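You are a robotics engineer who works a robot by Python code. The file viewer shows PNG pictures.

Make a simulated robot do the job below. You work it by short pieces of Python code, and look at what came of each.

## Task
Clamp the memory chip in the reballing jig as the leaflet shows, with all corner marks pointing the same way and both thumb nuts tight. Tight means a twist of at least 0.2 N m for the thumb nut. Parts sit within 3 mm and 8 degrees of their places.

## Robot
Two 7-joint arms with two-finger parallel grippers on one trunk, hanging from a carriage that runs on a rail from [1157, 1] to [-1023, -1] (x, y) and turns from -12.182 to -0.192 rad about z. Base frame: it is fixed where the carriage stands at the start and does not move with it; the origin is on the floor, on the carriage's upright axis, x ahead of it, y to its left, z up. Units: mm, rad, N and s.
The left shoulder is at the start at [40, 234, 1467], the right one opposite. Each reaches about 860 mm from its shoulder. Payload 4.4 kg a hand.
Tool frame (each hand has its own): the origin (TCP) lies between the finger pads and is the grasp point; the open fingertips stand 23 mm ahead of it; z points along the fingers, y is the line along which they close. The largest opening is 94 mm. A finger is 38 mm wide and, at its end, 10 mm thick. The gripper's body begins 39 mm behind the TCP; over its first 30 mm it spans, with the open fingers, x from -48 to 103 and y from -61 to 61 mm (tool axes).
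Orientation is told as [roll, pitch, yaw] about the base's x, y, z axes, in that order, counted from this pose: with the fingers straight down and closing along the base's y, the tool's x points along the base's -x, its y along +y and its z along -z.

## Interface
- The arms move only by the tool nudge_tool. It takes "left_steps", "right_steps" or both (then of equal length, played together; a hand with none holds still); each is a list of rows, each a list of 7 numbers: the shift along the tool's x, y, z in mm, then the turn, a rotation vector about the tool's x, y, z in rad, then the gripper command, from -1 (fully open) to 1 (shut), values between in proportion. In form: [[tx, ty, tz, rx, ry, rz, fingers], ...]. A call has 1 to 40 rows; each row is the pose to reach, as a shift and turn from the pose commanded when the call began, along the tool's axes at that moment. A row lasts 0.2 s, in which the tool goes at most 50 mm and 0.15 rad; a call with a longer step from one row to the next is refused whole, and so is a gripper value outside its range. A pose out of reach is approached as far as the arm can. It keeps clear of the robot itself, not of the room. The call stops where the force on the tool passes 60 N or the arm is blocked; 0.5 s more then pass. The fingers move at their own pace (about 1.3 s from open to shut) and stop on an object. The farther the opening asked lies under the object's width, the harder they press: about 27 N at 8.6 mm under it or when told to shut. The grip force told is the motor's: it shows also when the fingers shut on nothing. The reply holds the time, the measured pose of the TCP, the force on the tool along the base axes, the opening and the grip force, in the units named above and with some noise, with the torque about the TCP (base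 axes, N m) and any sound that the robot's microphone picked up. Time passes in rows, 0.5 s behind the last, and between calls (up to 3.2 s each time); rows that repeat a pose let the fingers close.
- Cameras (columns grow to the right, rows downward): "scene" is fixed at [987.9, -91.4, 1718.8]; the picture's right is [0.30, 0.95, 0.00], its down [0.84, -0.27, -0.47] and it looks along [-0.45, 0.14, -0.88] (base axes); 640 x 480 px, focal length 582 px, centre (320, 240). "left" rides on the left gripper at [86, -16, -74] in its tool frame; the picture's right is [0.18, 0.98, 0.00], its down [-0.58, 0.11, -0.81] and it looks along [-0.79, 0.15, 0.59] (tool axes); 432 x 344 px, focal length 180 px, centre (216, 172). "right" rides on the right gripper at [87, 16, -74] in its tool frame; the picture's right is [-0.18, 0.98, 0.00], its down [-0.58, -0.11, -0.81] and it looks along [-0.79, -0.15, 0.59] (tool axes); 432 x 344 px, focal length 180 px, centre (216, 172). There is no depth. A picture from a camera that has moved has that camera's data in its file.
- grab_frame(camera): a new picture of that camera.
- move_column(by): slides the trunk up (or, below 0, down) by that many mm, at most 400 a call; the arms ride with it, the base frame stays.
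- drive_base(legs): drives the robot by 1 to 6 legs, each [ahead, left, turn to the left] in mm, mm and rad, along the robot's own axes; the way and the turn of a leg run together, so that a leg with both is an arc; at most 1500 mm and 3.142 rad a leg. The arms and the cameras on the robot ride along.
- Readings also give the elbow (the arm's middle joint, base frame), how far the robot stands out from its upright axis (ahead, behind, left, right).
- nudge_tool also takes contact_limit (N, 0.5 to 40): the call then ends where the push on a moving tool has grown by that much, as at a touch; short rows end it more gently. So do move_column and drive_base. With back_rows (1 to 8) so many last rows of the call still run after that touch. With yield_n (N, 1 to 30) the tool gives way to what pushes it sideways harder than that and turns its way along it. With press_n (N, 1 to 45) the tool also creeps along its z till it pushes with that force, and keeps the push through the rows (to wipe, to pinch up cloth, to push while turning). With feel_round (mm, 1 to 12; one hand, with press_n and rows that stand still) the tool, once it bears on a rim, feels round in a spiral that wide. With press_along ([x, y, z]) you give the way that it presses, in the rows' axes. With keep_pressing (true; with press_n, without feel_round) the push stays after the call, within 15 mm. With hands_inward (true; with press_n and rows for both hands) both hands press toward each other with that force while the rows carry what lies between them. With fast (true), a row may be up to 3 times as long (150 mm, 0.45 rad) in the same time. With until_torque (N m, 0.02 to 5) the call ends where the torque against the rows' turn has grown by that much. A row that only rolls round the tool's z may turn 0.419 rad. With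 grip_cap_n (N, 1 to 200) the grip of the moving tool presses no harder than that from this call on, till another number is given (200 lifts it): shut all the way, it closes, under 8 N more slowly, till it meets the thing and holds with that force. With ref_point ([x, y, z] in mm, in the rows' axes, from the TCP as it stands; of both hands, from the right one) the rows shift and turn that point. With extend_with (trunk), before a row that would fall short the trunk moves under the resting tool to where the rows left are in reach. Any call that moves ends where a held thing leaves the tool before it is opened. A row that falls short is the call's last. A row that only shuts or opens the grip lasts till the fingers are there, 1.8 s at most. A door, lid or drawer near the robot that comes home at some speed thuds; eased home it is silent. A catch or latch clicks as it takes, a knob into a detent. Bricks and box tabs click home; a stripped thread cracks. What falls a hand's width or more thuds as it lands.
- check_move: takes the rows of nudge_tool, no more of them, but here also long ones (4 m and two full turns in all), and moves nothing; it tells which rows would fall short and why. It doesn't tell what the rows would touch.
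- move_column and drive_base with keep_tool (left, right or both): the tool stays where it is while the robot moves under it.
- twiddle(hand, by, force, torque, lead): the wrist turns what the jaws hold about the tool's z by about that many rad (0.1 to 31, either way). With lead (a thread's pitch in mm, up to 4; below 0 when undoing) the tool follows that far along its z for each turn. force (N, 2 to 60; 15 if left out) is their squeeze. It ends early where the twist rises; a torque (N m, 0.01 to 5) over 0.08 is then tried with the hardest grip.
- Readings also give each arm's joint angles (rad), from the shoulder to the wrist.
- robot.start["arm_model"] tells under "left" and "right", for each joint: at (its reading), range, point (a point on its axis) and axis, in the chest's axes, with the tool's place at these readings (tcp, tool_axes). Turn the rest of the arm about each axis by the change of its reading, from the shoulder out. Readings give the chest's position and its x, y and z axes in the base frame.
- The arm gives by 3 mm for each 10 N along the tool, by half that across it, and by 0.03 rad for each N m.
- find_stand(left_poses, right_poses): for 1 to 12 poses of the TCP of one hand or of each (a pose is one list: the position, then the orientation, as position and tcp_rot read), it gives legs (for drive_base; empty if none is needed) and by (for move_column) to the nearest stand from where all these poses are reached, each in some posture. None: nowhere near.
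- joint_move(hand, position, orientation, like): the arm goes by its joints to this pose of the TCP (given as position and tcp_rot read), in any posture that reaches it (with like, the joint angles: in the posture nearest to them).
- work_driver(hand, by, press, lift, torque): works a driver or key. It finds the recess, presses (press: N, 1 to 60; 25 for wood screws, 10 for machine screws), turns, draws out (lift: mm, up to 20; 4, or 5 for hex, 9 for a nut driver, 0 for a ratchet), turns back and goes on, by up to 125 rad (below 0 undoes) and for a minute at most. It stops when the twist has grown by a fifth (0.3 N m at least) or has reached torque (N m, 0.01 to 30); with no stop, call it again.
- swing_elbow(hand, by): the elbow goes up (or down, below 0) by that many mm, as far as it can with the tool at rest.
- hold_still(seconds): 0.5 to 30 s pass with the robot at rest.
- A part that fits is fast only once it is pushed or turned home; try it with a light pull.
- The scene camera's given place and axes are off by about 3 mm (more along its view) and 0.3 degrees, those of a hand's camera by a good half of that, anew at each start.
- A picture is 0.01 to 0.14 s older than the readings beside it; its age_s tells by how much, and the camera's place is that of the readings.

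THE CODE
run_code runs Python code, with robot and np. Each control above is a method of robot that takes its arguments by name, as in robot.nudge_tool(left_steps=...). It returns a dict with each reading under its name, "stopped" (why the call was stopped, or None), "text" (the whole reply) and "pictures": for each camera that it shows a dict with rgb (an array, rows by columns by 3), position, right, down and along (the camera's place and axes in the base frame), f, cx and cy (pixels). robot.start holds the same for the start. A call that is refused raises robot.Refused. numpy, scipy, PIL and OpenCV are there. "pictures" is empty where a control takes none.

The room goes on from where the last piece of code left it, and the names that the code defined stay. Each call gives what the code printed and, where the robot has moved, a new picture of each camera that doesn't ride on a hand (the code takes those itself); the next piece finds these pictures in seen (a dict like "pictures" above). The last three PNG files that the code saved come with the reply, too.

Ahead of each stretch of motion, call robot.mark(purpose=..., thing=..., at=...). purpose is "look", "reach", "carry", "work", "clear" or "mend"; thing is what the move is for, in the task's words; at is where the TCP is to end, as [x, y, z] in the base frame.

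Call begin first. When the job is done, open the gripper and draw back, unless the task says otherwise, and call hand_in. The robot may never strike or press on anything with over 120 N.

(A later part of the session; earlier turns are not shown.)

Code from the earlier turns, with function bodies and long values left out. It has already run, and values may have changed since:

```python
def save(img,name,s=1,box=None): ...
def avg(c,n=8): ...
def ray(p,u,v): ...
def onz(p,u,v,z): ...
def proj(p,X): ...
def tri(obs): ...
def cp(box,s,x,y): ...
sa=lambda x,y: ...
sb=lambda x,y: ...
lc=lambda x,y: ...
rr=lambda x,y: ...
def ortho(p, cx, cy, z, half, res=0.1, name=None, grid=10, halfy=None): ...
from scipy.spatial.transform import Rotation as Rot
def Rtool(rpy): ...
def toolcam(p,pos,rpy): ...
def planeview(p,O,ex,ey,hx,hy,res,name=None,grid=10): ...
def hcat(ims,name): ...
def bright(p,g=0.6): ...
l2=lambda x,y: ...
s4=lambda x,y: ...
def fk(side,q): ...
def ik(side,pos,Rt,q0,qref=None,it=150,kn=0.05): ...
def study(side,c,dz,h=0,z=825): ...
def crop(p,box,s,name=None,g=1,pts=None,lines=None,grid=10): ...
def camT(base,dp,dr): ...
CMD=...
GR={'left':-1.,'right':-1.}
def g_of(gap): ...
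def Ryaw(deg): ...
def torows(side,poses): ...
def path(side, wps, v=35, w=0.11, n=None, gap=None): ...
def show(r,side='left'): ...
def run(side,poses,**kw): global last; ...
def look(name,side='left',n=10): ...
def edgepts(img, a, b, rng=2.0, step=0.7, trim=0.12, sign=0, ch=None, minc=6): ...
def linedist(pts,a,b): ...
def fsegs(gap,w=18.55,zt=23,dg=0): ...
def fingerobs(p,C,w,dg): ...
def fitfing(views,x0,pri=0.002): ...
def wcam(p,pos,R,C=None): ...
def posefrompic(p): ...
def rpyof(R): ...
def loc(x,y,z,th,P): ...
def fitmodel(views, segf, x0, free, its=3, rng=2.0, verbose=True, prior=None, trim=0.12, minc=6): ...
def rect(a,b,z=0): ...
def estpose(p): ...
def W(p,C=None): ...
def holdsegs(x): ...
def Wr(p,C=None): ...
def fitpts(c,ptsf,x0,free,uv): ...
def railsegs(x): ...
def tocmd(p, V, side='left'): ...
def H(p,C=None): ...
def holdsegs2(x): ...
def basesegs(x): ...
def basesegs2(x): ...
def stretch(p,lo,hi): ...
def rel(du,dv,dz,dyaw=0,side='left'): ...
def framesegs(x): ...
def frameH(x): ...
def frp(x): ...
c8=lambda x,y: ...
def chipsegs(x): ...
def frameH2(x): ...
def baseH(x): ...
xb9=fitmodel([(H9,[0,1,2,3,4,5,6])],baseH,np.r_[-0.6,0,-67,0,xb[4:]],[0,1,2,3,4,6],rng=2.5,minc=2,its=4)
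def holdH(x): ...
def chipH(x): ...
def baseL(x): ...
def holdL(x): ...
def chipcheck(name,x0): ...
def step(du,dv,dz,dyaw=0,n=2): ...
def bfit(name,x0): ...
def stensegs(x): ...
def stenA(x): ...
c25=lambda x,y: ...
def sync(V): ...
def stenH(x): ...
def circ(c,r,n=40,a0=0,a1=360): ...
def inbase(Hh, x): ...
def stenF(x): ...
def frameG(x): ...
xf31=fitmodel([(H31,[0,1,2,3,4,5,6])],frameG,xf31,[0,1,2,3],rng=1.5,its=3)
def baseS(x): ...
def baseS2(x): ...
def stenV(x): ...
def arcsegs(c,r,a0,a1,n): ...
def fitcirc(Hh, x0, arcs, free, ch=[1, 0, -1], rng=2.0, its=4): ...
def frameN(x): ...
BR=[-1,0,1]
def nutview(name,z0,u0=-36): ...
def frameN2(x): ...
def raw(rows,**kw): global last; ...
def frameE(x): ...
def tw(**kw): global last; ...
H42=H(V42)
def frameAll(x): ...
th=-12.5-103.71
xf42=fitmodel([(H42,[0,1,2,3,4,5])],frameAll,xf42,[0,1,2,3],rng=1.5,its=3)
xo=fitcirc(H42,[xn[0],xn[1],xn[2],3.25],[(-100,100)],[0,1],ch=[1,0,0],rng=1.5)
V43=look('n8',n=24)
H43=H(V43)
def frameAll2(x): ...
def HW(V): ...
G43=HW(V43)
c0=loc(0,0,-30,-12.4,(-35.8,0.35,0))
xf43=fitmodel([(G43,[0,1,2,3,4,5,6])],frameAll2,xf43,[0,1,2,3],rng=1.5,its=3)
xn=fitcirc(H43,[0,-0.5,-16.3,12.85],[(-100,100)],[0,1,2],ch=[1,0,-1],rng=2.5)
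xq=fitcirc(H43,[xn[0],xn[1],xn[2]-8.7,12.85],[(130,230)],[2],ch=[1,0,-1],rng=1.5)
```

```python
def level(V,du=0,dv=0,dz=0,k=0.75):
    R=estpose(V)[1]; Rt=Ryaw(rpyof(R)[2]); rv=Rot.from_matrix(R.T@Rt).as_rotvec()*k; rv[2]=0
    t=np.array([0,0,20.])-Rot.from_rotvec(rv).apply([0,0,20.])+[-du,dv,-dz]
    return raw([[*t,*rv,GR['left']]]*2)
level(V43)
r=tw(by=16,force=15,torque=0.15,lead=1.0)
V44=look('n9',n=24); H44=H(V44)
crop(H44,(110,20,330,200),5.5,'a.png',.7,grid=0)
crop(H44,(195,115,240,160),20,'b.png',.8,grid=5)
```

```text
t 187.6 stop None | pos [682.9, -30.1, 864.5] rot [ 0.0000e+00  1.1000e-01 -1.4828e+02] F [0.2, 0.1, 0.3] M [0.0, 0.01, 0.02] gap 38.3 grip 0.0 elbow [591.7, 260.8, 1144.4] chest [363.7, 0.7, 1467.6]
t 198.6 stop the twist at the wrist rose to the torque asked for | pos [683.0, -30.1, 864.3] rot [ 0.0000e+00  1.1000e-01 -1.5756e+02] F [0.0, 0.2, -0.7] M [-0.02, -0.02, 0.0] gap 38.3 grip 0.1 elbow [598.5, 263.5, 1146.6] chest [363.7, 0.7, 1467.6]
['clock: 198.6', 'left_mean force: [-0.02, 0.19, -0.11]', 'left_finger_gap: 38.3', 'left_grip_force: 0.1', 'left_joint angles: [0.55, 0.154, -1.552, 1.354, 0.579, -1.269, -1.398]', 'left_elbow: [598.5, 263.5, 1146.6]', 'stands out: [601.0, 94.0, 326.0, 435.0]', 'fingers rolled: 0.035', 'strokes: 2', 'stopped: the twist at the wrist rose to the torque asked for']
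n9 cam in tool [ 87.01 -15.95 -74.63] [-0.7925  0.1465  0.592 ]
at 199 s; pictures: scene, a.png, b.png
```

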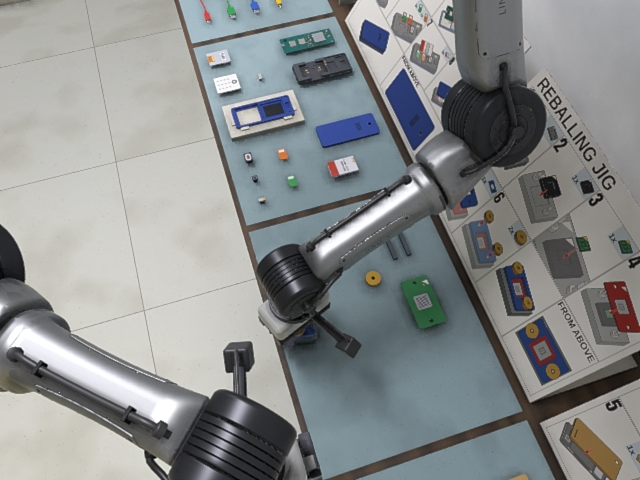

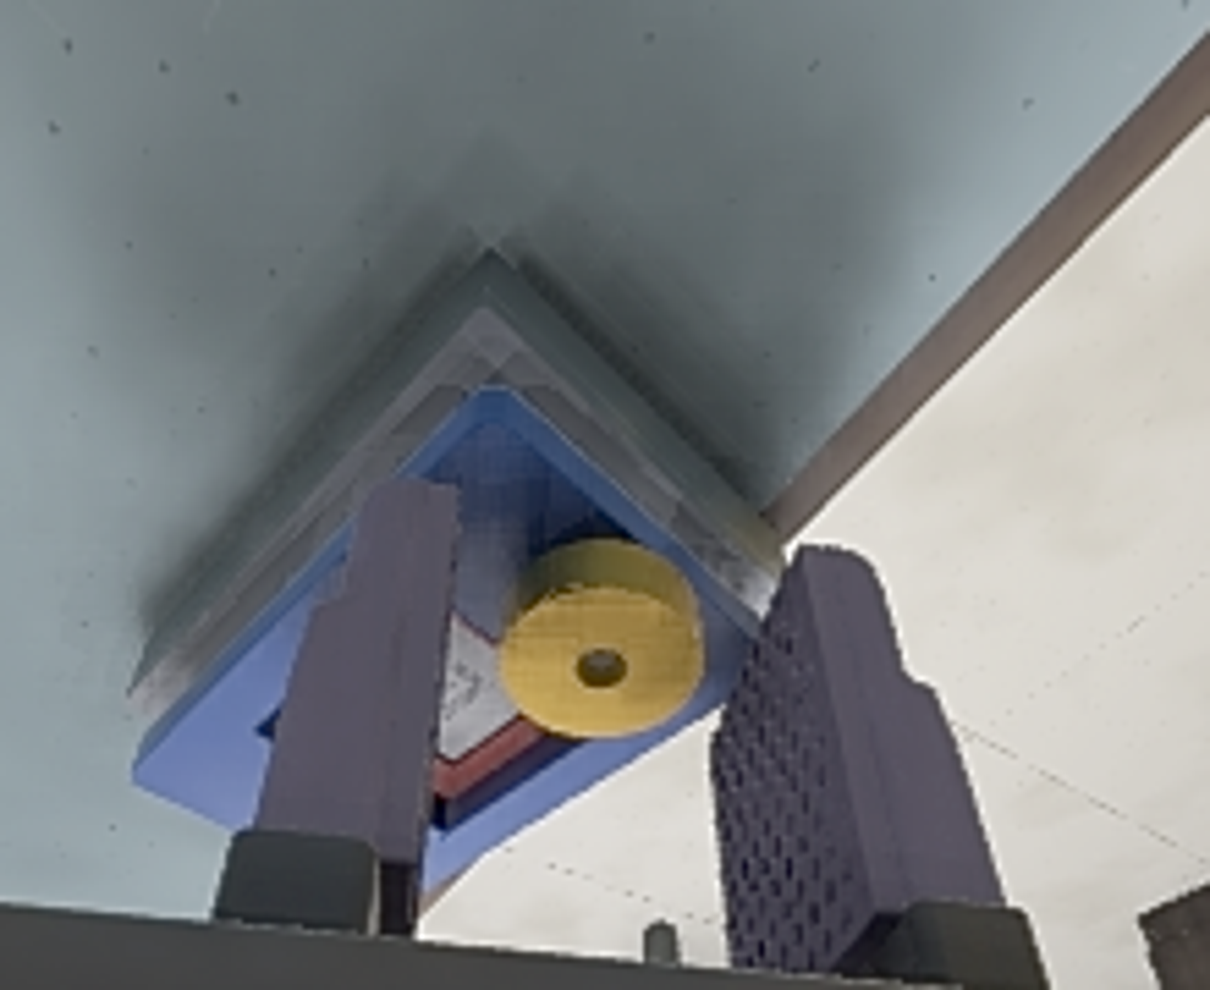

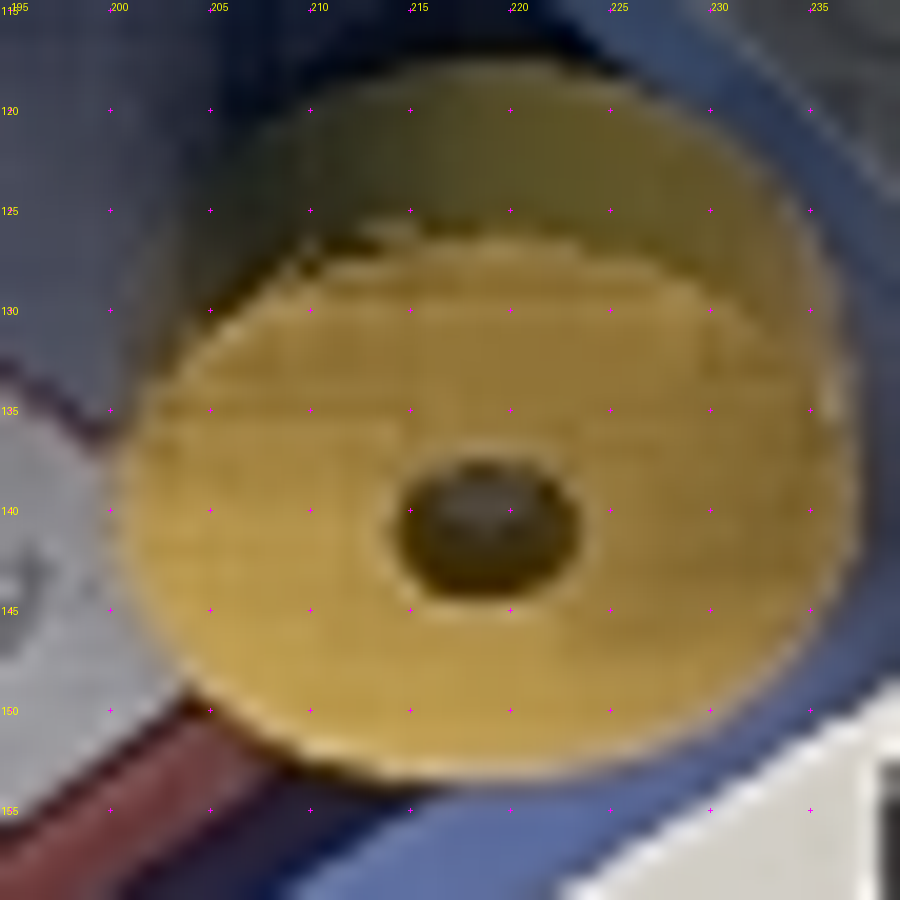

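```python
r=raw([[0,0,0,0,0,0,1]]*3,grip_cap_n=40)
r=raw([[0,0,0,0,0,0.025*i,1] for i in range(1,21)],until_torque=0.32)
print(r['text'][:420])
V45=look('n10',n=24); G45=HW(V45)
xf45=fitmodel([(G45,[0,2,4,5])],frameAll2,np.r_[loc(0,0,-30.5,-12,(-35.8,0.35,0)),-12,xf31[4:]],[0,1,2,3],rng=3.5,its=5)
crop(G45,(110,20,330,200),5.5,'a.png',.7,grid=0,lines=[proj(G45,s) for s in frameAll2(xf45)])
```

```text
t 199.8 stop None | pos [683.0, -30.1, 864.3] rot [ 0.0000e+00  1.1000e-01 -1.5756e+02] F [0.8, 0.1, 1.0] M [0.05, 0.0, 0.02] gap 24.0 grip 27.0 elbow [598.5, 263.5, 1146.6] chest [363.7, 0.7, 1467.6]
t 205.3 stop stopped in row 12 (left hand): the torque grew by the amount asked; the commanded pose is now the measured one | pos [683.3, -30.1, 864.3] rot [ 6.0000e-02 -6.0000e-02 -1.7091e+02] F [0.3, 0.6, 0.3] M [0.09, -0.03, -0.03] gap 24.2 grip 27.7 elbow [611.2, 262.7, 1154.6] chest [363.7, 0.7, 1467.6]
clock: 205.3
left_position: [683.3, -30.1, 864.3]
left_tcp_rot: [0.001, -0.001, -2.983]
left_wrist_force: [0.3, 0.6, 0.3]
left_moment: [0.09, -0.03, -0.03]
left_finger_gap: 24.2
left_grip_force: 27.7
left_joint angles: [0.59, 0.152, -1.611, 1.354, 0.62, -1.243, -1.593]
left_elbow: [611.2, 262.7, 1154.6]
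right_position: [911.0, -132.1, 1105.4]
right_tcp_rot: [0.002, 0.001, 0.004]
right_wrist_force: [-0.2, 0.1, -0.4]
r
n10 cam in tool [ 86.1  -16.32 -73.8 ] [-0.7912  0.1479  0.5933]
  res [(0, 0, 41, 0.01, 0.14), (0, 2, 13, -0.0, 0.15), (0, 4, 18, -0.05, 0.21), (0, 5, 22, -0.03, 0.6)]
  x [-35.46   7.55 -30.59 -11.58  92.    56.    40.14   7.74]
at 205 s; pictures: scene, a.png
```

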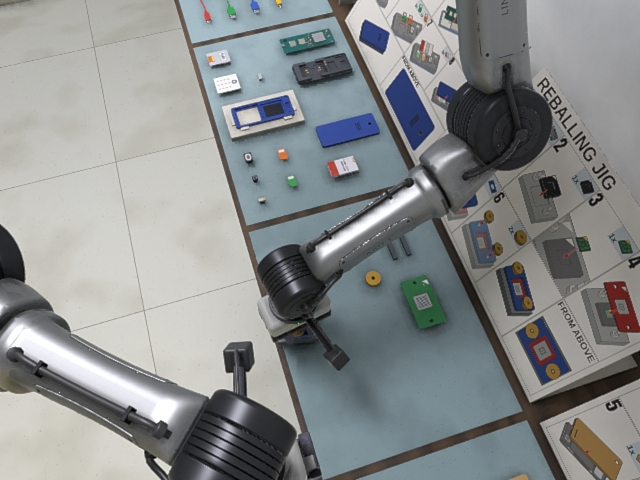

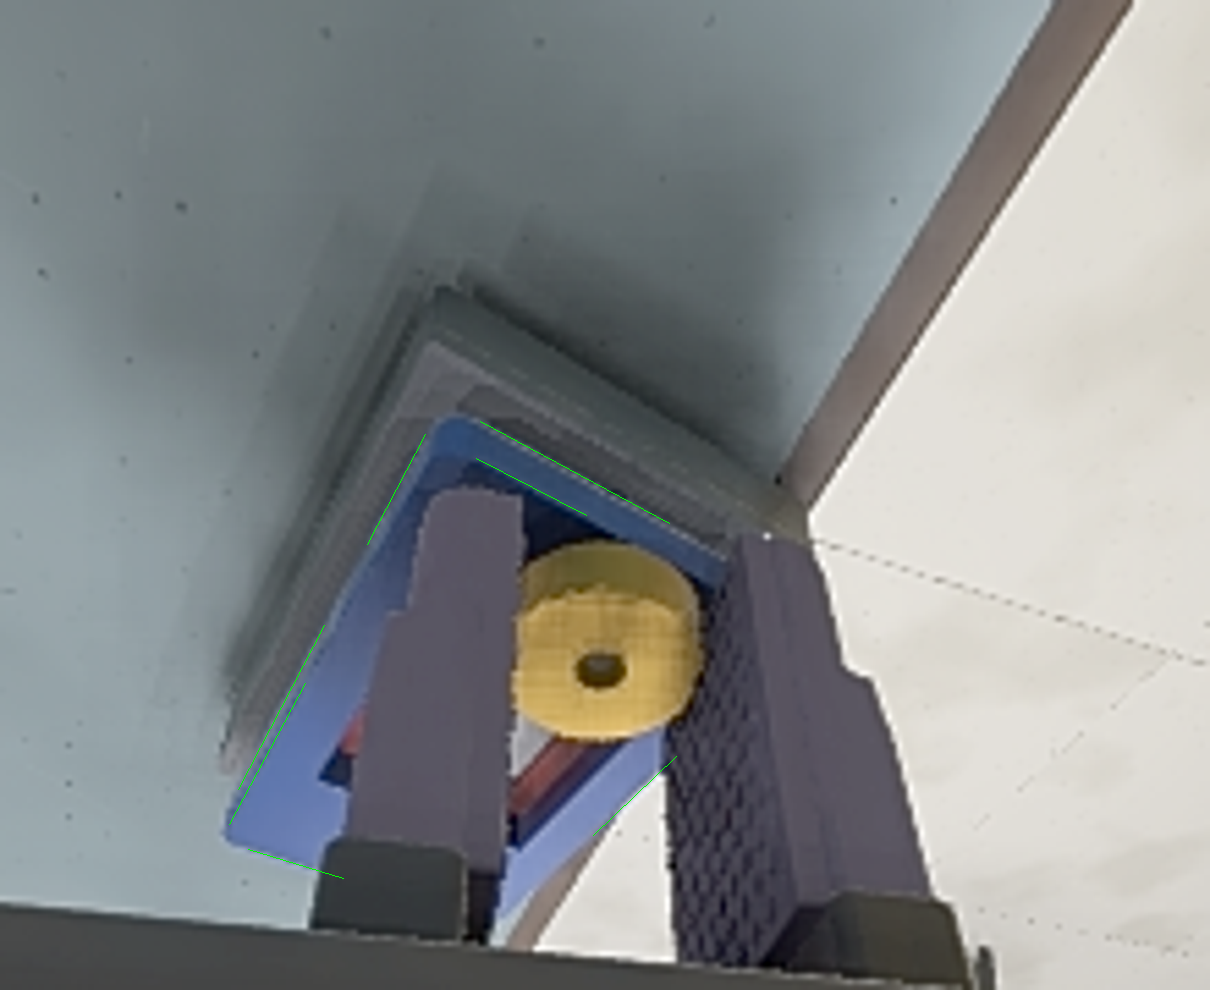

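```python
def elbow_circle(tcp,dz):
    S=np.array([403.7,235.1,1467.5+dz]); Wp=np.array(tcp)+[0,0,162.]
    d=np.linalg.norm(Wp-S); a=(Wp-S)/d; l1,l2=375.8,327.
    x=(l1*l1-l2*l2+d*d)/(2*d); rad=np.sqrt(max(l1*l1-x*x,0))
    e1=np.cross(a,[0,0,1]); e1/=np.linalg.norm(e1); e2=np.cross(a,e1)
    t=np.linspace(0,2*np.pi,360); E=S+a*x+rad*(np.cos(t)[:,None]*e1+np.sin(t)[:,None]*e2)
    cl=-0.866*(E[:,1]-282)+.5*(E[:,2]-802)
    return round(d),round(rad),round(cl.min()),E[cl.argmin()].round(),round(E[:,1].max())
for dz in (0,40,60,80):
    print(dz,[elbow_circle(t,dz) for t in ((627,122,832),(627,122,860),(622,70,890),(614,-15,864))])
```

```text
0 [(536, 227, 77, array([ 504.,  388., 1139.]), 393), (511, 240, 70, array([ 502.,  399., 1144.]), 405), (498, 247, 92, array([ 515.,  368., 1134.]), 374), (549, 218, 153, array([ 522.,  286., 1114.]), 290)]
40 [(571, 204, 110, array([ 504.,  368., 1170.]), 373), (546, 220, 100, array([ 504.,  383., 1177.]), 388), (531, 229, 120, array([ 511.,  355., 1168.]), 360), (582, 196, 184, array([ 518.,  271., 1151.]), 275)]
60 [(589, 191, 128, array([ 504.,  356., 1186.]), 360), (564, 209, 117, array([ 504.,  372., 1192.]), 377), (549, 219, 135, array([ 509.,  347., 1185.]), 352), (599, 184, 201, array([ 516.,  262., 1170.]), 265)]
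80 [(607, 176, 147, array([ 507.,  343., 1203.]), 346), (582, 196, 134, array([ 504.,  361., 1208.]), 365), (566, 207, 151, array([ 509.,  338., 1202.]), 342), (615, 169, 221, array([ 515.,  251., 1189.]), 253)]
at 205 s; pictures: none, as the robot has not moved
```

```python
robot.mark(purpose='clear',thing='first thumb nut',at=[683,-30,924])
r=raw([[0,0,0,0,0,0,g_of(38)]]*2)
r=robot.move_column(by=60); last=r; show(r)
CMD['left']=[np.array(r['left_position'],float),Rtool(r['left_tcp_rot'])]
V46=look('n11',n=24); sync(V46); G46=HW(V46)
crop(G46,(110,0,330,150),5.5,'a.png',.7,grid=0)
robot.mark(purpose='reach',thing='second thumb nut',at=[627,122.5,832])
ps=path('left',[((660,35,905),Ryaw(-105)),((627,122.5,858),Ryaw(-12.4))],v=35,w=0.135)
print(len(ps),robot.check_move(left_steps=torows('left',ps))['text'])
```

```text
t 206.2 stop None | pos [683.3, -30.2, 864.3] rot [ 6.0000e-02 -6.0000e-02 -1.7091e+02] F [0.5, 0.0, 1.0] M [-0.01, 0.0, 0.02] gap 37.9 grip 0.0 elbow [611.2, 262.7, 1154.6] chest [363.7, 0.7, 1467.6]
t 207.5 stop None | pos [681.5, -29.0, 922.5] rot [ 6.0000e-02 -6.0000e-02 -1.7091e+02] F [-0.3, 0.8, 0.1] M [-0.02, -0.01, 0.01] gap 37.9 grip 0.0 elbow [611.0, 261.3, 1213.9] chest [364.9, 1.1, 1527.0]
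n11 cam in tool [ 88.37 -15.35 -75.8 ] [-0.7918  0.1472  0.5927]
27 every row is in reach
at 208 s; pictures: scene, a.png
```

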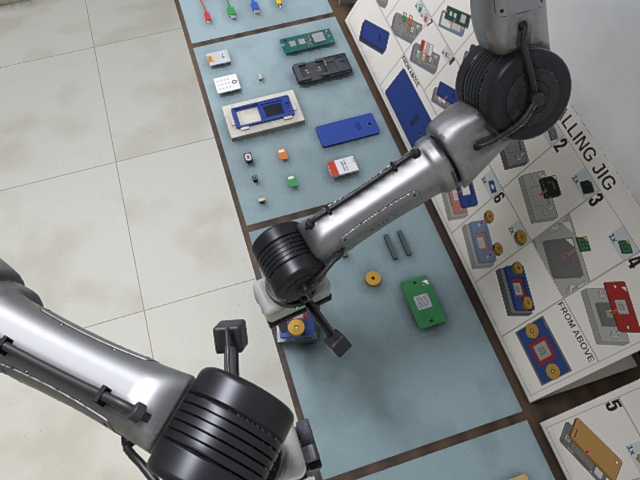

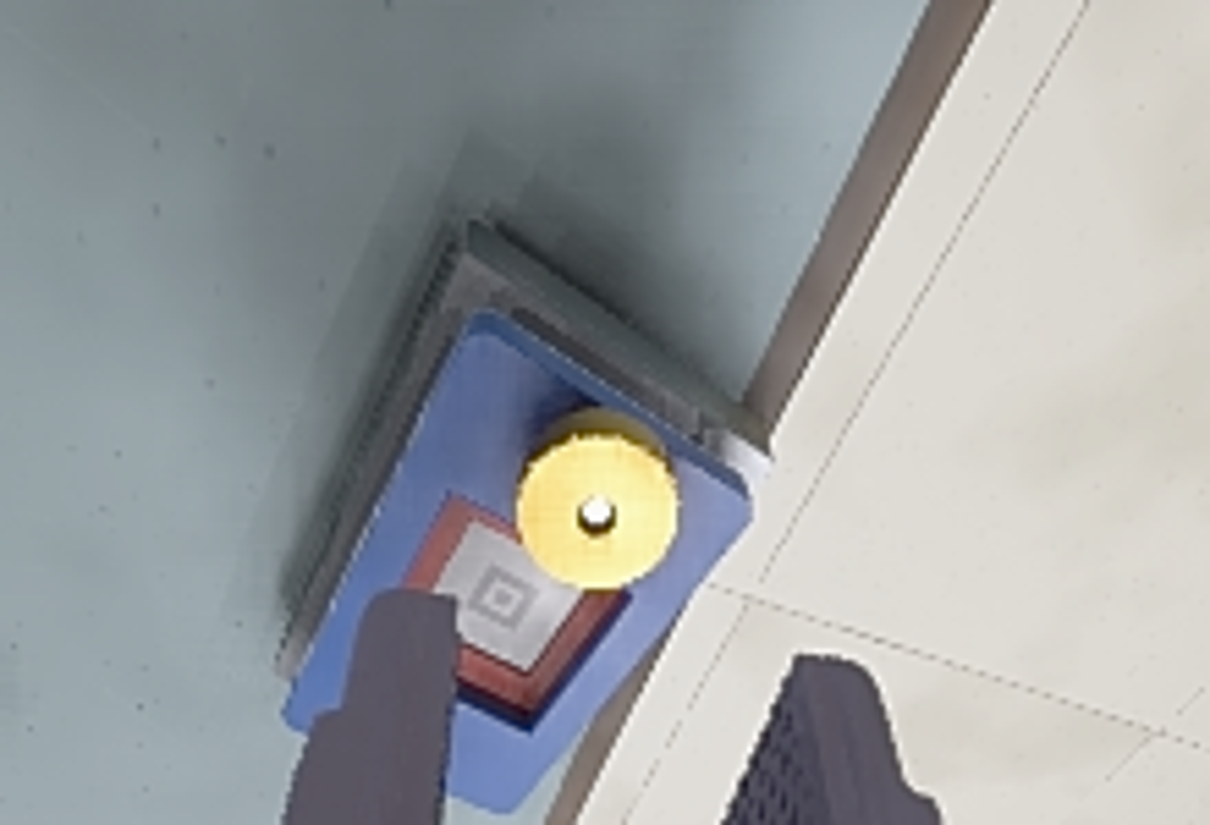

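```python
r=run('left',ps)
V47=look('m1',n=24); H47=H(V47)
xm=fitcirc(H47,[0,0,-43.5,12.85],[(-110,110)],[0,1],ch=[1,0,-1],rng=3.5,its=5)
xm=fitcirc(H47,xm,[(0,360)],[0,1,2],ch=[1,0,0],rng=1.2)
xmo=fitcirc(H47,[xm[0],xm[1],xm[2],3.25],[(0,360)],[0,1,3],ch=[1,0,0],rng=1)
crop(H47,(160,60,280,170),10,'a.png',.7,grid=0,lines=[proj(H47,circ(xm[:3],12.85))])
```

```text
t 213.4 stop None | pos [627.4, 121.7, 858.3] rot [  0.06   0.17 -12.09] F [0.4, -1.7, 0.4] M [0.0, 0.0, -0.02] gap 37.9 grip 0.1 elbow [402.8, 312.7, 1159.0] chest [365.1, 1.0, 1527.1]
m1 cam in tool [ 84.7  -14.74 -76.66] [-0.7935  0.1484  0.5901]
  circ [ -1.77  -0.27 -43.5   12.85] rms 0.12
  circ [-2.600e-01  4.000e-02 -4.515e+01  1.285e+01] rms 0.21
  circ [-2.700e-01 -1.000e-02 -4.515e+01  3.200e+00] rms 0.08
at 213 s; pictures: scene, a.png
```

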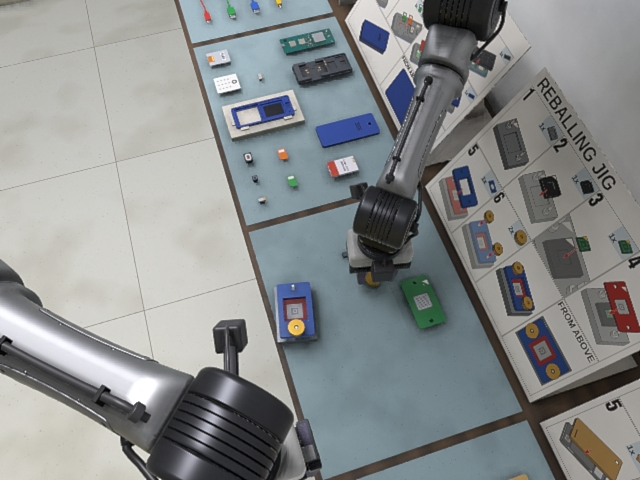

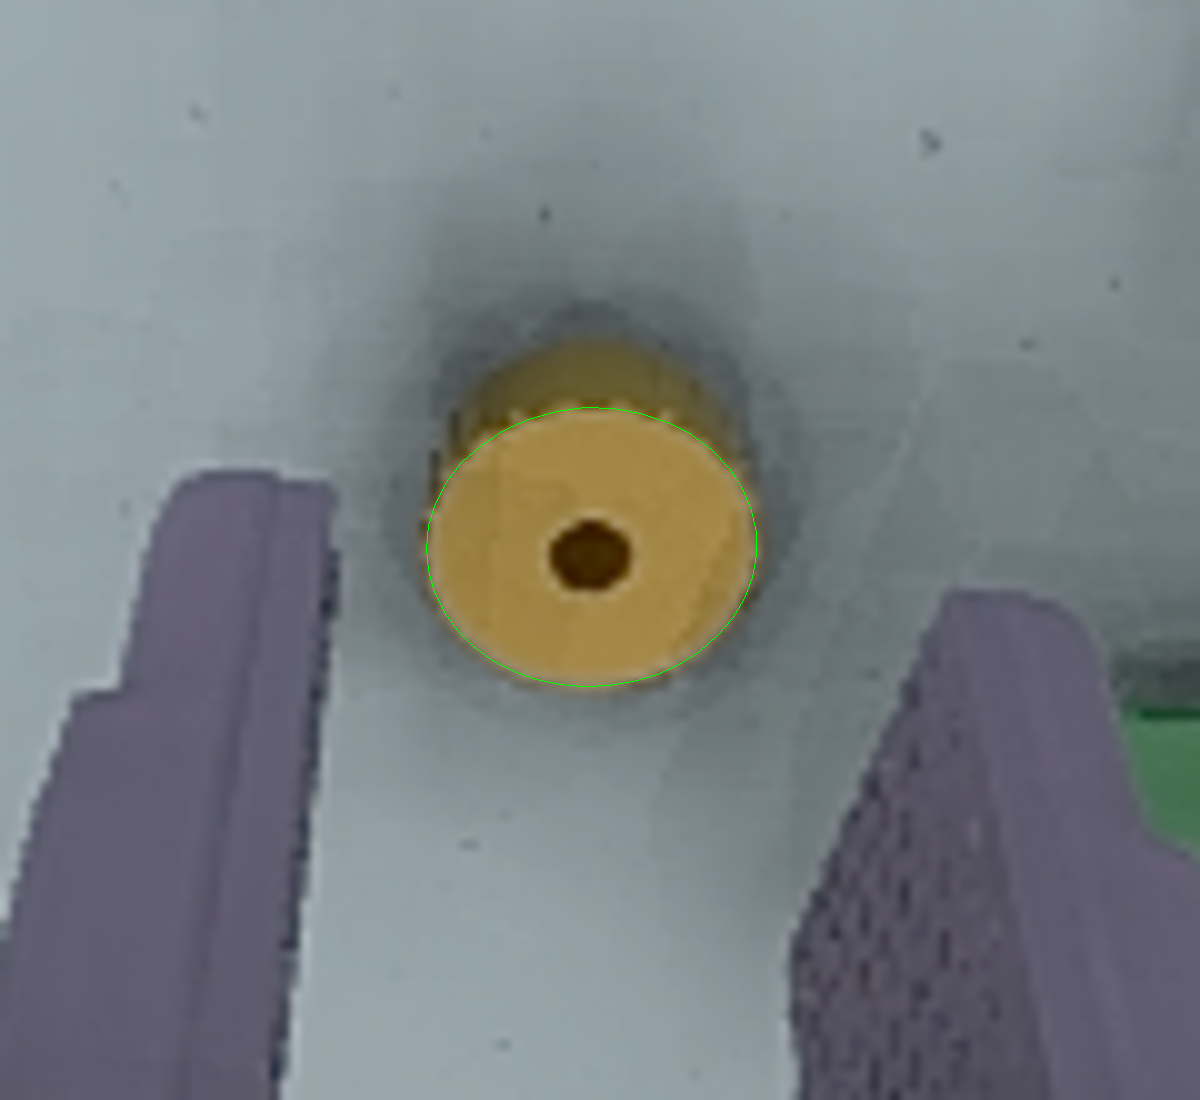

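```python
pA,RA=rel(-0.4,0.1,0,0)
ps=path('left',[(pA+[0,0,-14],RA),(pA+[0,0,-28],RA)],v=9)
ps+=[ps[-1]]+[(ps[-1][0],RA,1.0)]*4
r=run('left',ps,grip_cap_n=22)
V48=look('m2',n=24); H48=H(V48)
xm2=fitcirc(H48,[0,0,-17,12.85],[(-50,70),(110,240)],[0,1,2],ch=[1,0,-1],rng=2.5)
xmo2=fitcirc(H48,[xm2[0],xm2[1],xm2[2],3.25],[(0,360)],[0,1,3],ch=[1,0,0],rng=1)
crop(H48,(175,90,265,175),13,'a.png',.7,grid=0,lines=[proj(H48,circ(xm2[:3],12.85))])
```

```text
t 216.2 stop None | pos [626.9, 121.0, 829.4] rot [  0.17   0.17 -12.2 ] F [0.5, 0.2, 0.1] M [0.01, -0.03, 0.02] gap 24.3 grip 19.5 elbow [409.1, 298.5, 1155.3] chest [365.1, 1.1, 1527.1]
m2 cam in tool [ 86.38 -15.34 -74.79] [-0.7939  0.1483  0.5898]
  circ [  0.7   -0.04 -15.85  12.85] rms 0.2
  circ [  0.77  -0.13 -15.85   3.31] rms 0.09
at 216 s; pictures: scene, a.png
```

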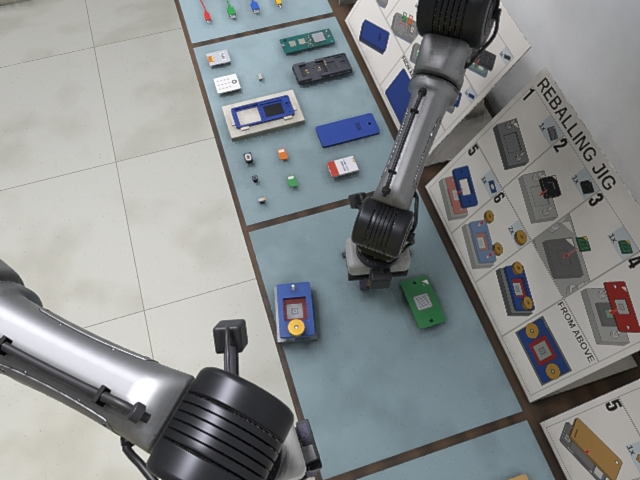

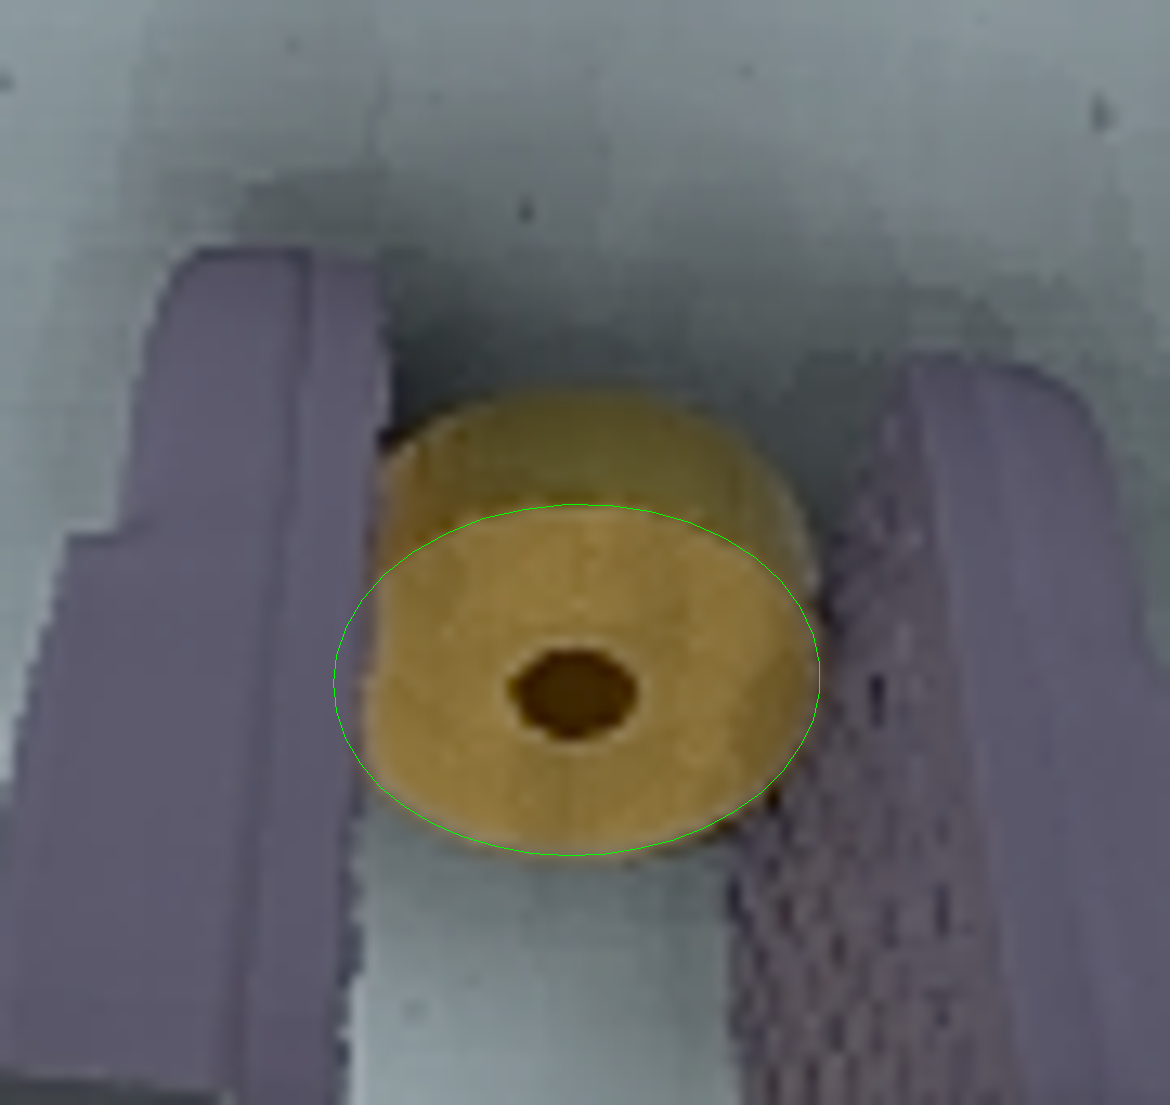

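```python
sync(V48)
robot.mark(purpose='carry',thing='second thumb nut',at=[613,-15,866])
p0,Rr=CMD['left']
ps=path('left',[(p0+[0,0,20],Rr),((620,55,880),Ryaw(-12.4)),((613,-14.9,884),Ryaw(-12.4))],v=30)
ps=[(p0+[0,0,2],Rr,1.0)]+ps
r=run('left',ps)
V49=look('m3',n=24); H49=H(V49)
def frameM(x):
    a,b,w,h=x[4:8]
    return loc(*x[:4],[((-a/2,23,-h),(-a/2,-23,-h)),((-a/2,23,0),(-a/2,-23,0)),((-42,-b/2,0),(-30,-b/2,0)),((-30,b/2,0),(-42,b/2,0))])
def baseM(x):
    a,b,p=x[4:7]
    return loc(*x[:4],[((-a/2,b/2,0),(-a/2,-b/2,0)),((-a/2,-b/2,0),(0,-b/2,0)),((-a/2,b/2,0),(-30,b/2,0))])
xf49=fitmodel([(H49,[(0,0,BR),(2,0,BR),(3,0,BR)])],frameM,np.r_[36.5,0,-50,0,xf31[4:]],[0,1,2,3],rng=3.5,its=5)
xb49=fitmodel([(H49,[0,1,2])],baseM,np.r_[xf49[0],xf49[1],xf49[2]-16.2,0,xb9[4:]],[0,1,3],rng=2,its=4,minc=2)
crop(H49,(140,40,310,190),7,'a.png',.7,grid=0,lines=[proj(H49,s) for s in frameM(xf49)]+[proj(H49,s) for s in baseM(xb49)]+[proj(H49,circ(loc(*xb49[:4],(-36,0,z)),rr_)) for z,rr_ in ((16.2,3),(26.3,1.9))])
```

```text
t 218.5 stop None | pos [615.5, -16.7, 884.0] rot [  0.17   0.17 -12.2 ] F [0.6, 0.0, -0.3] M [0.0, -0.03, -0.01] gap 24.3 grip 20.3 elbow [414.6, 217.2, 1151.5] chest [365.1, 0.1, 1527.6]
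m3 cam in tool [ 87.41 -15.77 -73.79] [-0.793   0.1493  0.5907]
  res [(0, 0, 63, 0.0, 0.09), (0, 2, 14, -0.0, 0.1), (0, 3, 11, 0.01, 0.07)]
  x [ 3.461e+01  1.370e+00 -5.093e+01  1.000e-02  9.200e+01  5.600e+01
  4.014e+01  7.740e+00]
  res [(0, 0, 87, -0.17, 0.72), (0, 1, 51, -0.15, 0.61), (0, 2, 18, 0.04, 0.63)]
  x [ 33.89   0.61 -67.13   0.19  96.31  64.    41.62  15.15   3.4 ]
at 218 s; pictures: scene, a.png
```

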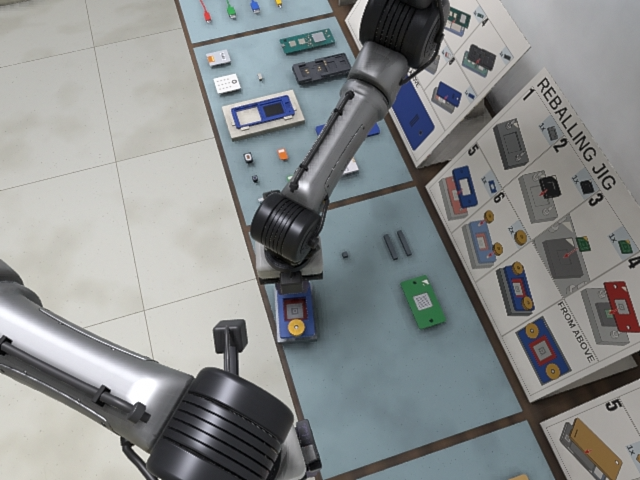

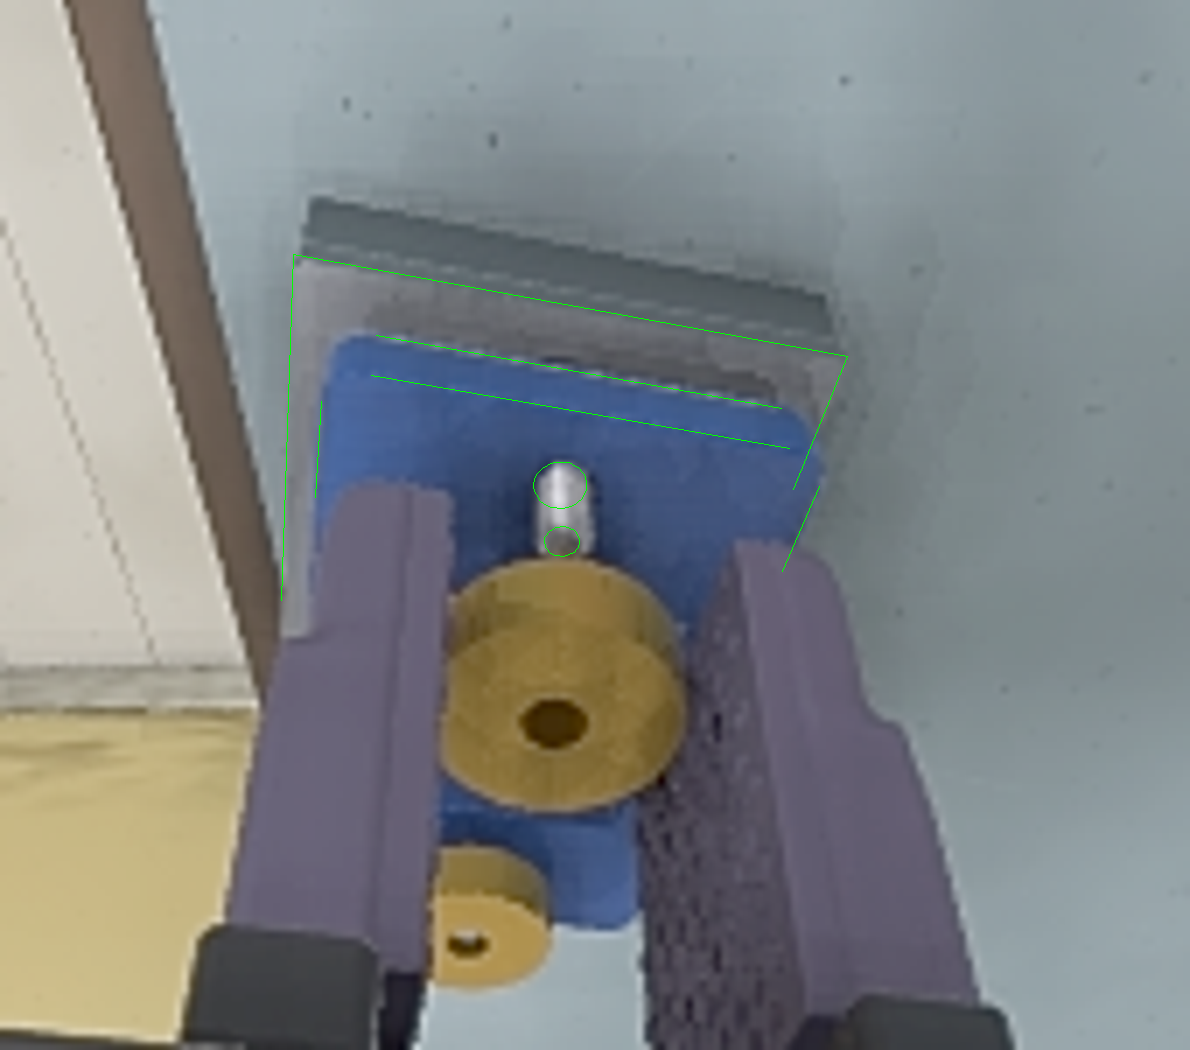

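```python
pA,RA=rel(-2.6,0.9,0,0); g=1.0
zs=[-3,-7,-10,-12,-13.5,-15,-16.3,-17.3,-18.3,-19.3,-20.3,-21.3,-22.3]
r=run('left',[(pA+[0,0,z],RA,g) for z in zs],contact_limit=3)
V50=look('m4',n=24); H50=H(V50)
dz=V49['tcp'][2]-V50['tcp'][2]
def frameM2(x):
    a,b,w,h=x[4:8]
    return loc(*x[:4],[((-a/2,23,-h),(-a/2,-10,-h)),((-43,-b/2,0),(-38,-b/2,0)),((a/2,22,0),(a/2,12,0))])
def baseM2(x):
    a,b,p=x[4:7]
    return loc(*x[:4],[((-a/2,b/2,0),(-a/2,-b/2,0)),((-a/2,-b/2,0),(-10,-b/2,0)),((-a/2,b/2,0),(-36,b/2,0)),((-a/2,b/2,-15.3),(-a/2,-b/2,-15.3))])
xb50=fitmodel([(H50,[0,1,2,3])],baseM2,np.r_[36.6,0,-67.1+dz,0,xb9[4:]],[0,1,2,3],rng=3,its=5,minc=2)
xmo3=fitcirc(H50,[0.77,-0.13,-15.85,3.25],[(0,360)],[0,1],ch=[1,0,0],rng=1.5)
crop(H50,(140,40,310,190),7,'a.png',.7,grid=0,lines=[proj(H50,s) for s in baseM2(xb50)])
```

```text
t 220.4 stop stopped in row 7 (left hand): the force on the tool changed by as much as was asked; the commanded pose now lies on the row's line, as far along as the tool got | pos [612.2, -15.4, 871.6] rot [  0.06   0.06 -12.2 ] F [0.6, -2.1, -0.3] M [-0.05, 0.01, 0.02] gap 24.3 grip 20.0 elbow [414.6, 217.2, 1151.5] chest [365.2, -0.1, 1527.6]
m4 cam in tool [ 86.41 -12.77 -75.53] [-0.7928  0.1492  0.591 ]
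  res [(0, 0, 84, 0.04, 0.8), (0, 1, 35, -0.04, 0.57), (0, 2, 14, -0.1, 0.39), (0, 3, 80, -0.09, 0.22)]
  x [ 40.74   1.69 -61.47   0.38  96.31  64.    41.62  15.15   3.4 ]
  circ [  0.77  -0.12 -15.85   3.25] rms 0.09
at 220 s; pictures: scene, a.png
```

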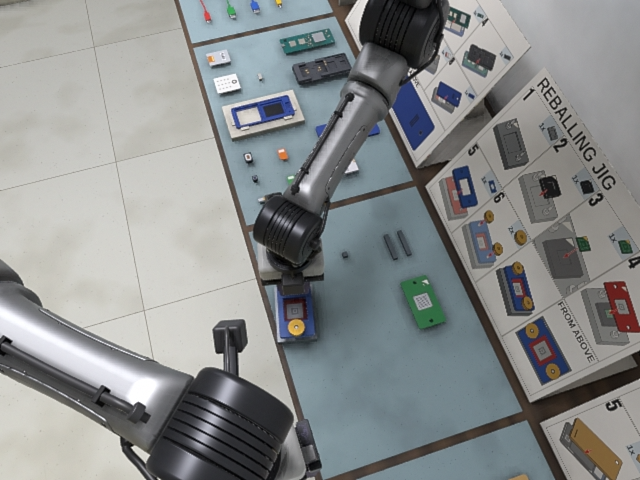

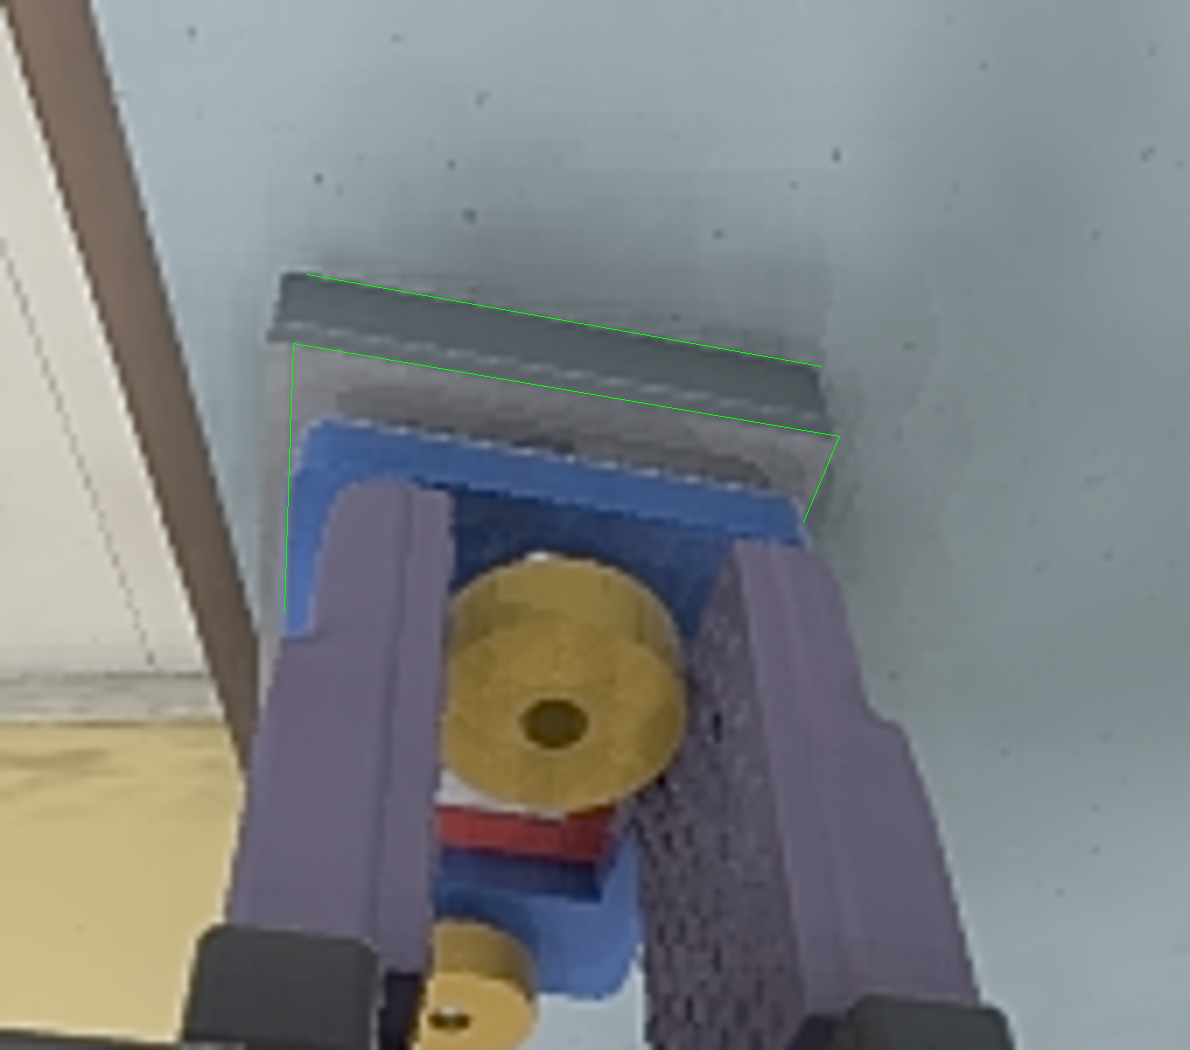

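```python
c7=lambda x,y:cp((140,40),7,x,y)
def bpts(x): return loc(*x[:4],[(-48.15,-32,0),(-48.15,32,0),(-48.15,-32,-15.3),(-48.15,32,-15.3)])
x=fitpts(H50,bpts,np.r_[36.6,0,-54,0,xb9[4:]],[0,1,2,3],[c7(267,340),c7(827,433),c7(284,271),c7(816,367)])
xb50=fitmodel([(H50,[0,1,2,3])],baseM2,x,[0,1,2,3],rng=1.2,its=3,minc=2)
xf50=fitmodel([(H50,[(0,0,BR),(1,0,BR),(2,0,BR)])],frameM2,np.r_[xb50[0]+.5,xb50[1]+.6,xb50[2]+16.2,0,xf31[4:]],[0,1,2],rng=1.5,its=3)
L=[proj(H50,s) for s in baseM2(xb50)]+[proj(H50,s) for s in frameM2(xf50)]+[proj(H50,circ(loc(*xb50[:4],(-36,0,16.2)),3))]
crop(H50,(165,70,275,160),10,'a.png',.7,grid=0,lines=L)
```

```text
pts [ 38.95  -0.72 -58.14   0.45  96.31  64.    41.62  15.15   3.4 ] 0.56
  res [(0, 0, 90, 0.19, 0.4), (0, 1, 43, 0.05, 0.47), (0, 2, 15, -0.06, 0.23), (0, 3, 84, -0.18, 0.21)]
  x [ 3.730e+01 -1.180e+00 -5.500e+01 -7.000e-02  9.631e+01  6.400e+01
  4.162e+01  1.515e+01  3.400e+00]
  res [(0, 0, 46, 0.0, 0.08), (0, 1, 6, -0.03, 0.09), (0, 2, 9, 0.1, 0.43)]
  x [ 37.61  -0.59 -38.8    0.    92.    56.    40.14   7.74]
at 220 s; pictures: a.png
```

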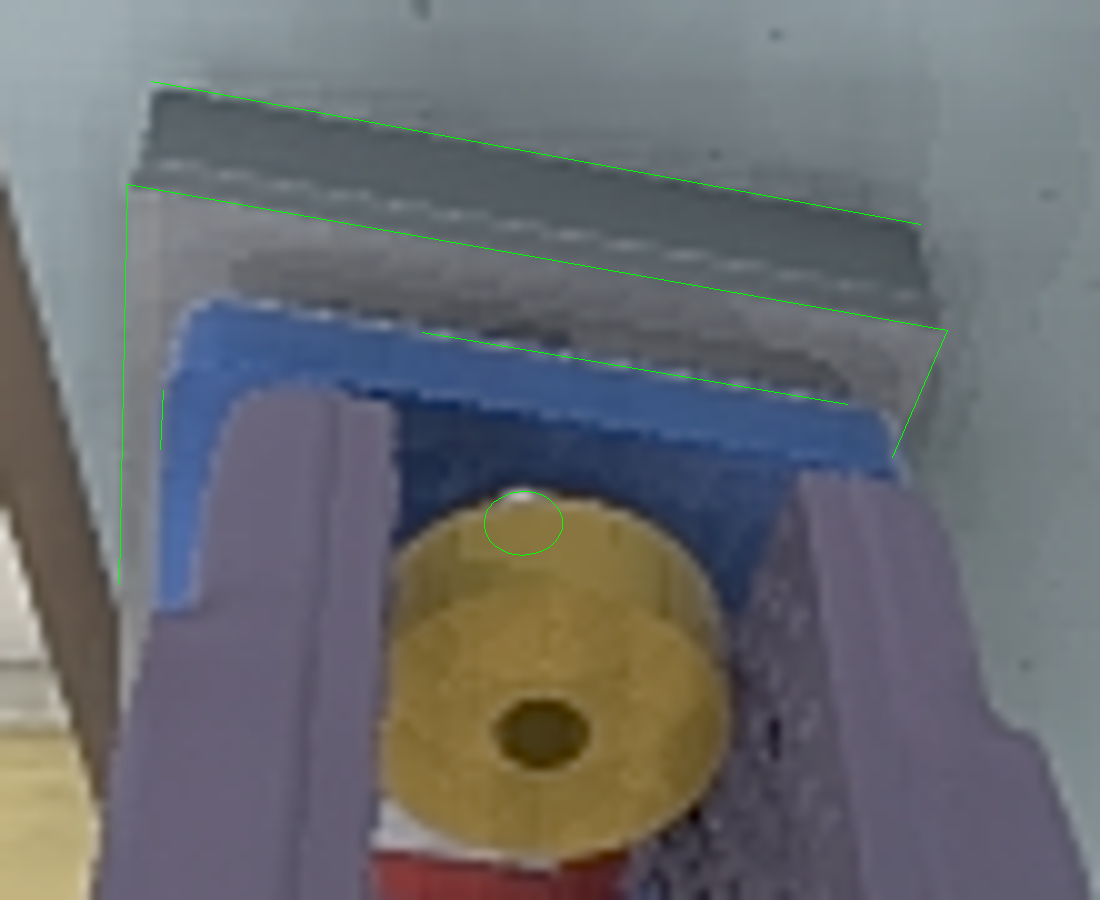

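```python
pA,RA=rel(0.55,-1.0,0,0); g=1.0
zs=[0,-0.8,-2,-3.3,-4.5,-5.5,-6.5,-7.5,-8.5,-9.5]
r=run('left',[(pA+[0,0,z],RA,g) for z in zs],contact_limit=4)
V51=look('m5',n=24); H51=H(V51)
dz=V50['tcp'][2]-V51['tcp'][2]
def bfit2(Hh,z0):
    best=None
    for zz in (z0-1.5,z0,z0+1.5):
        x=fitmodel([(Hh,[(0,0,[1,0,0]),1,2,3])],baseM2,np.r_[36.8,-0.3,zz,0,xb9[4:]],[0,1,2,3],rng=2,its=4,minc=2)
    return x
xb51=bfit2(H51,-55+dz)
xmo4=fitcirc(H51,[0.77,-0.13,-15.85,3.25],[(0,360)],[0,1],ch=[1,0,0],rng=1.5)
crop(H51,(165,70,275,190),9,'a.png',.7,grid=10,lines=[proj(H51,s) for s in baseM2(xb51)])
```

```text
t 222.8 stop stopped in row 9 (left hand): the force on the tool changed by as much as was asked; the commanded pose now lies on the row's line, as far along as the tool got | pos [612.0, -14.0, 866.4] rot [  0.06   0.06 -12.2 ] F [-0.2, -0.5, 0.3] M [0.0, -0.01, 0.01] gap 24.6 grip 19.4 elbow [415.1, 213.9, 1153.4] chest [365.1, 0.0, 1527.5]
m5 cam in tool [ 86.15 -15.37 -73.93] [-0.7931  0.1483  0.5908]
  res [(0, 0, 90, 0.23, 0.39), (0, 1, 42, -0.04, 0.42), (0, 2, 15, 0.0, 0.37), (0, 3, 86, -0.18, 0.19)]
  x [ 37.21   0.11 -49.67   0.16  96.31  64.    41.62  15.15   3.4 ]
  res [(0, 0, 91, 0.19, 0.41), (0, 1, 42, -0.02, 0.43), (0, 2, 15, -0.02, 0.36), (0, 3, 86, -0.19, 0.19)]
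  x [ 37.22   0.13 -49.69   0.18  96.31  64.    41.62  15.15   3.4 ]
  res [(0, 0, 91, 0.2, 0.41), (0, 1, 42, -0.03, 0.44), (0, 2, 15, -0.02, 0.36), (0, 3, 86, -0.19, 0.19)]
  x [ 37.21   0.14 -49.67   0.18  96.31  64.    41.62  15.15   3.4 ]
  circ [  0.81  -0.04 -15.85   3.25] rms 0.1
at 223 s; pictures: scene, a.png
```

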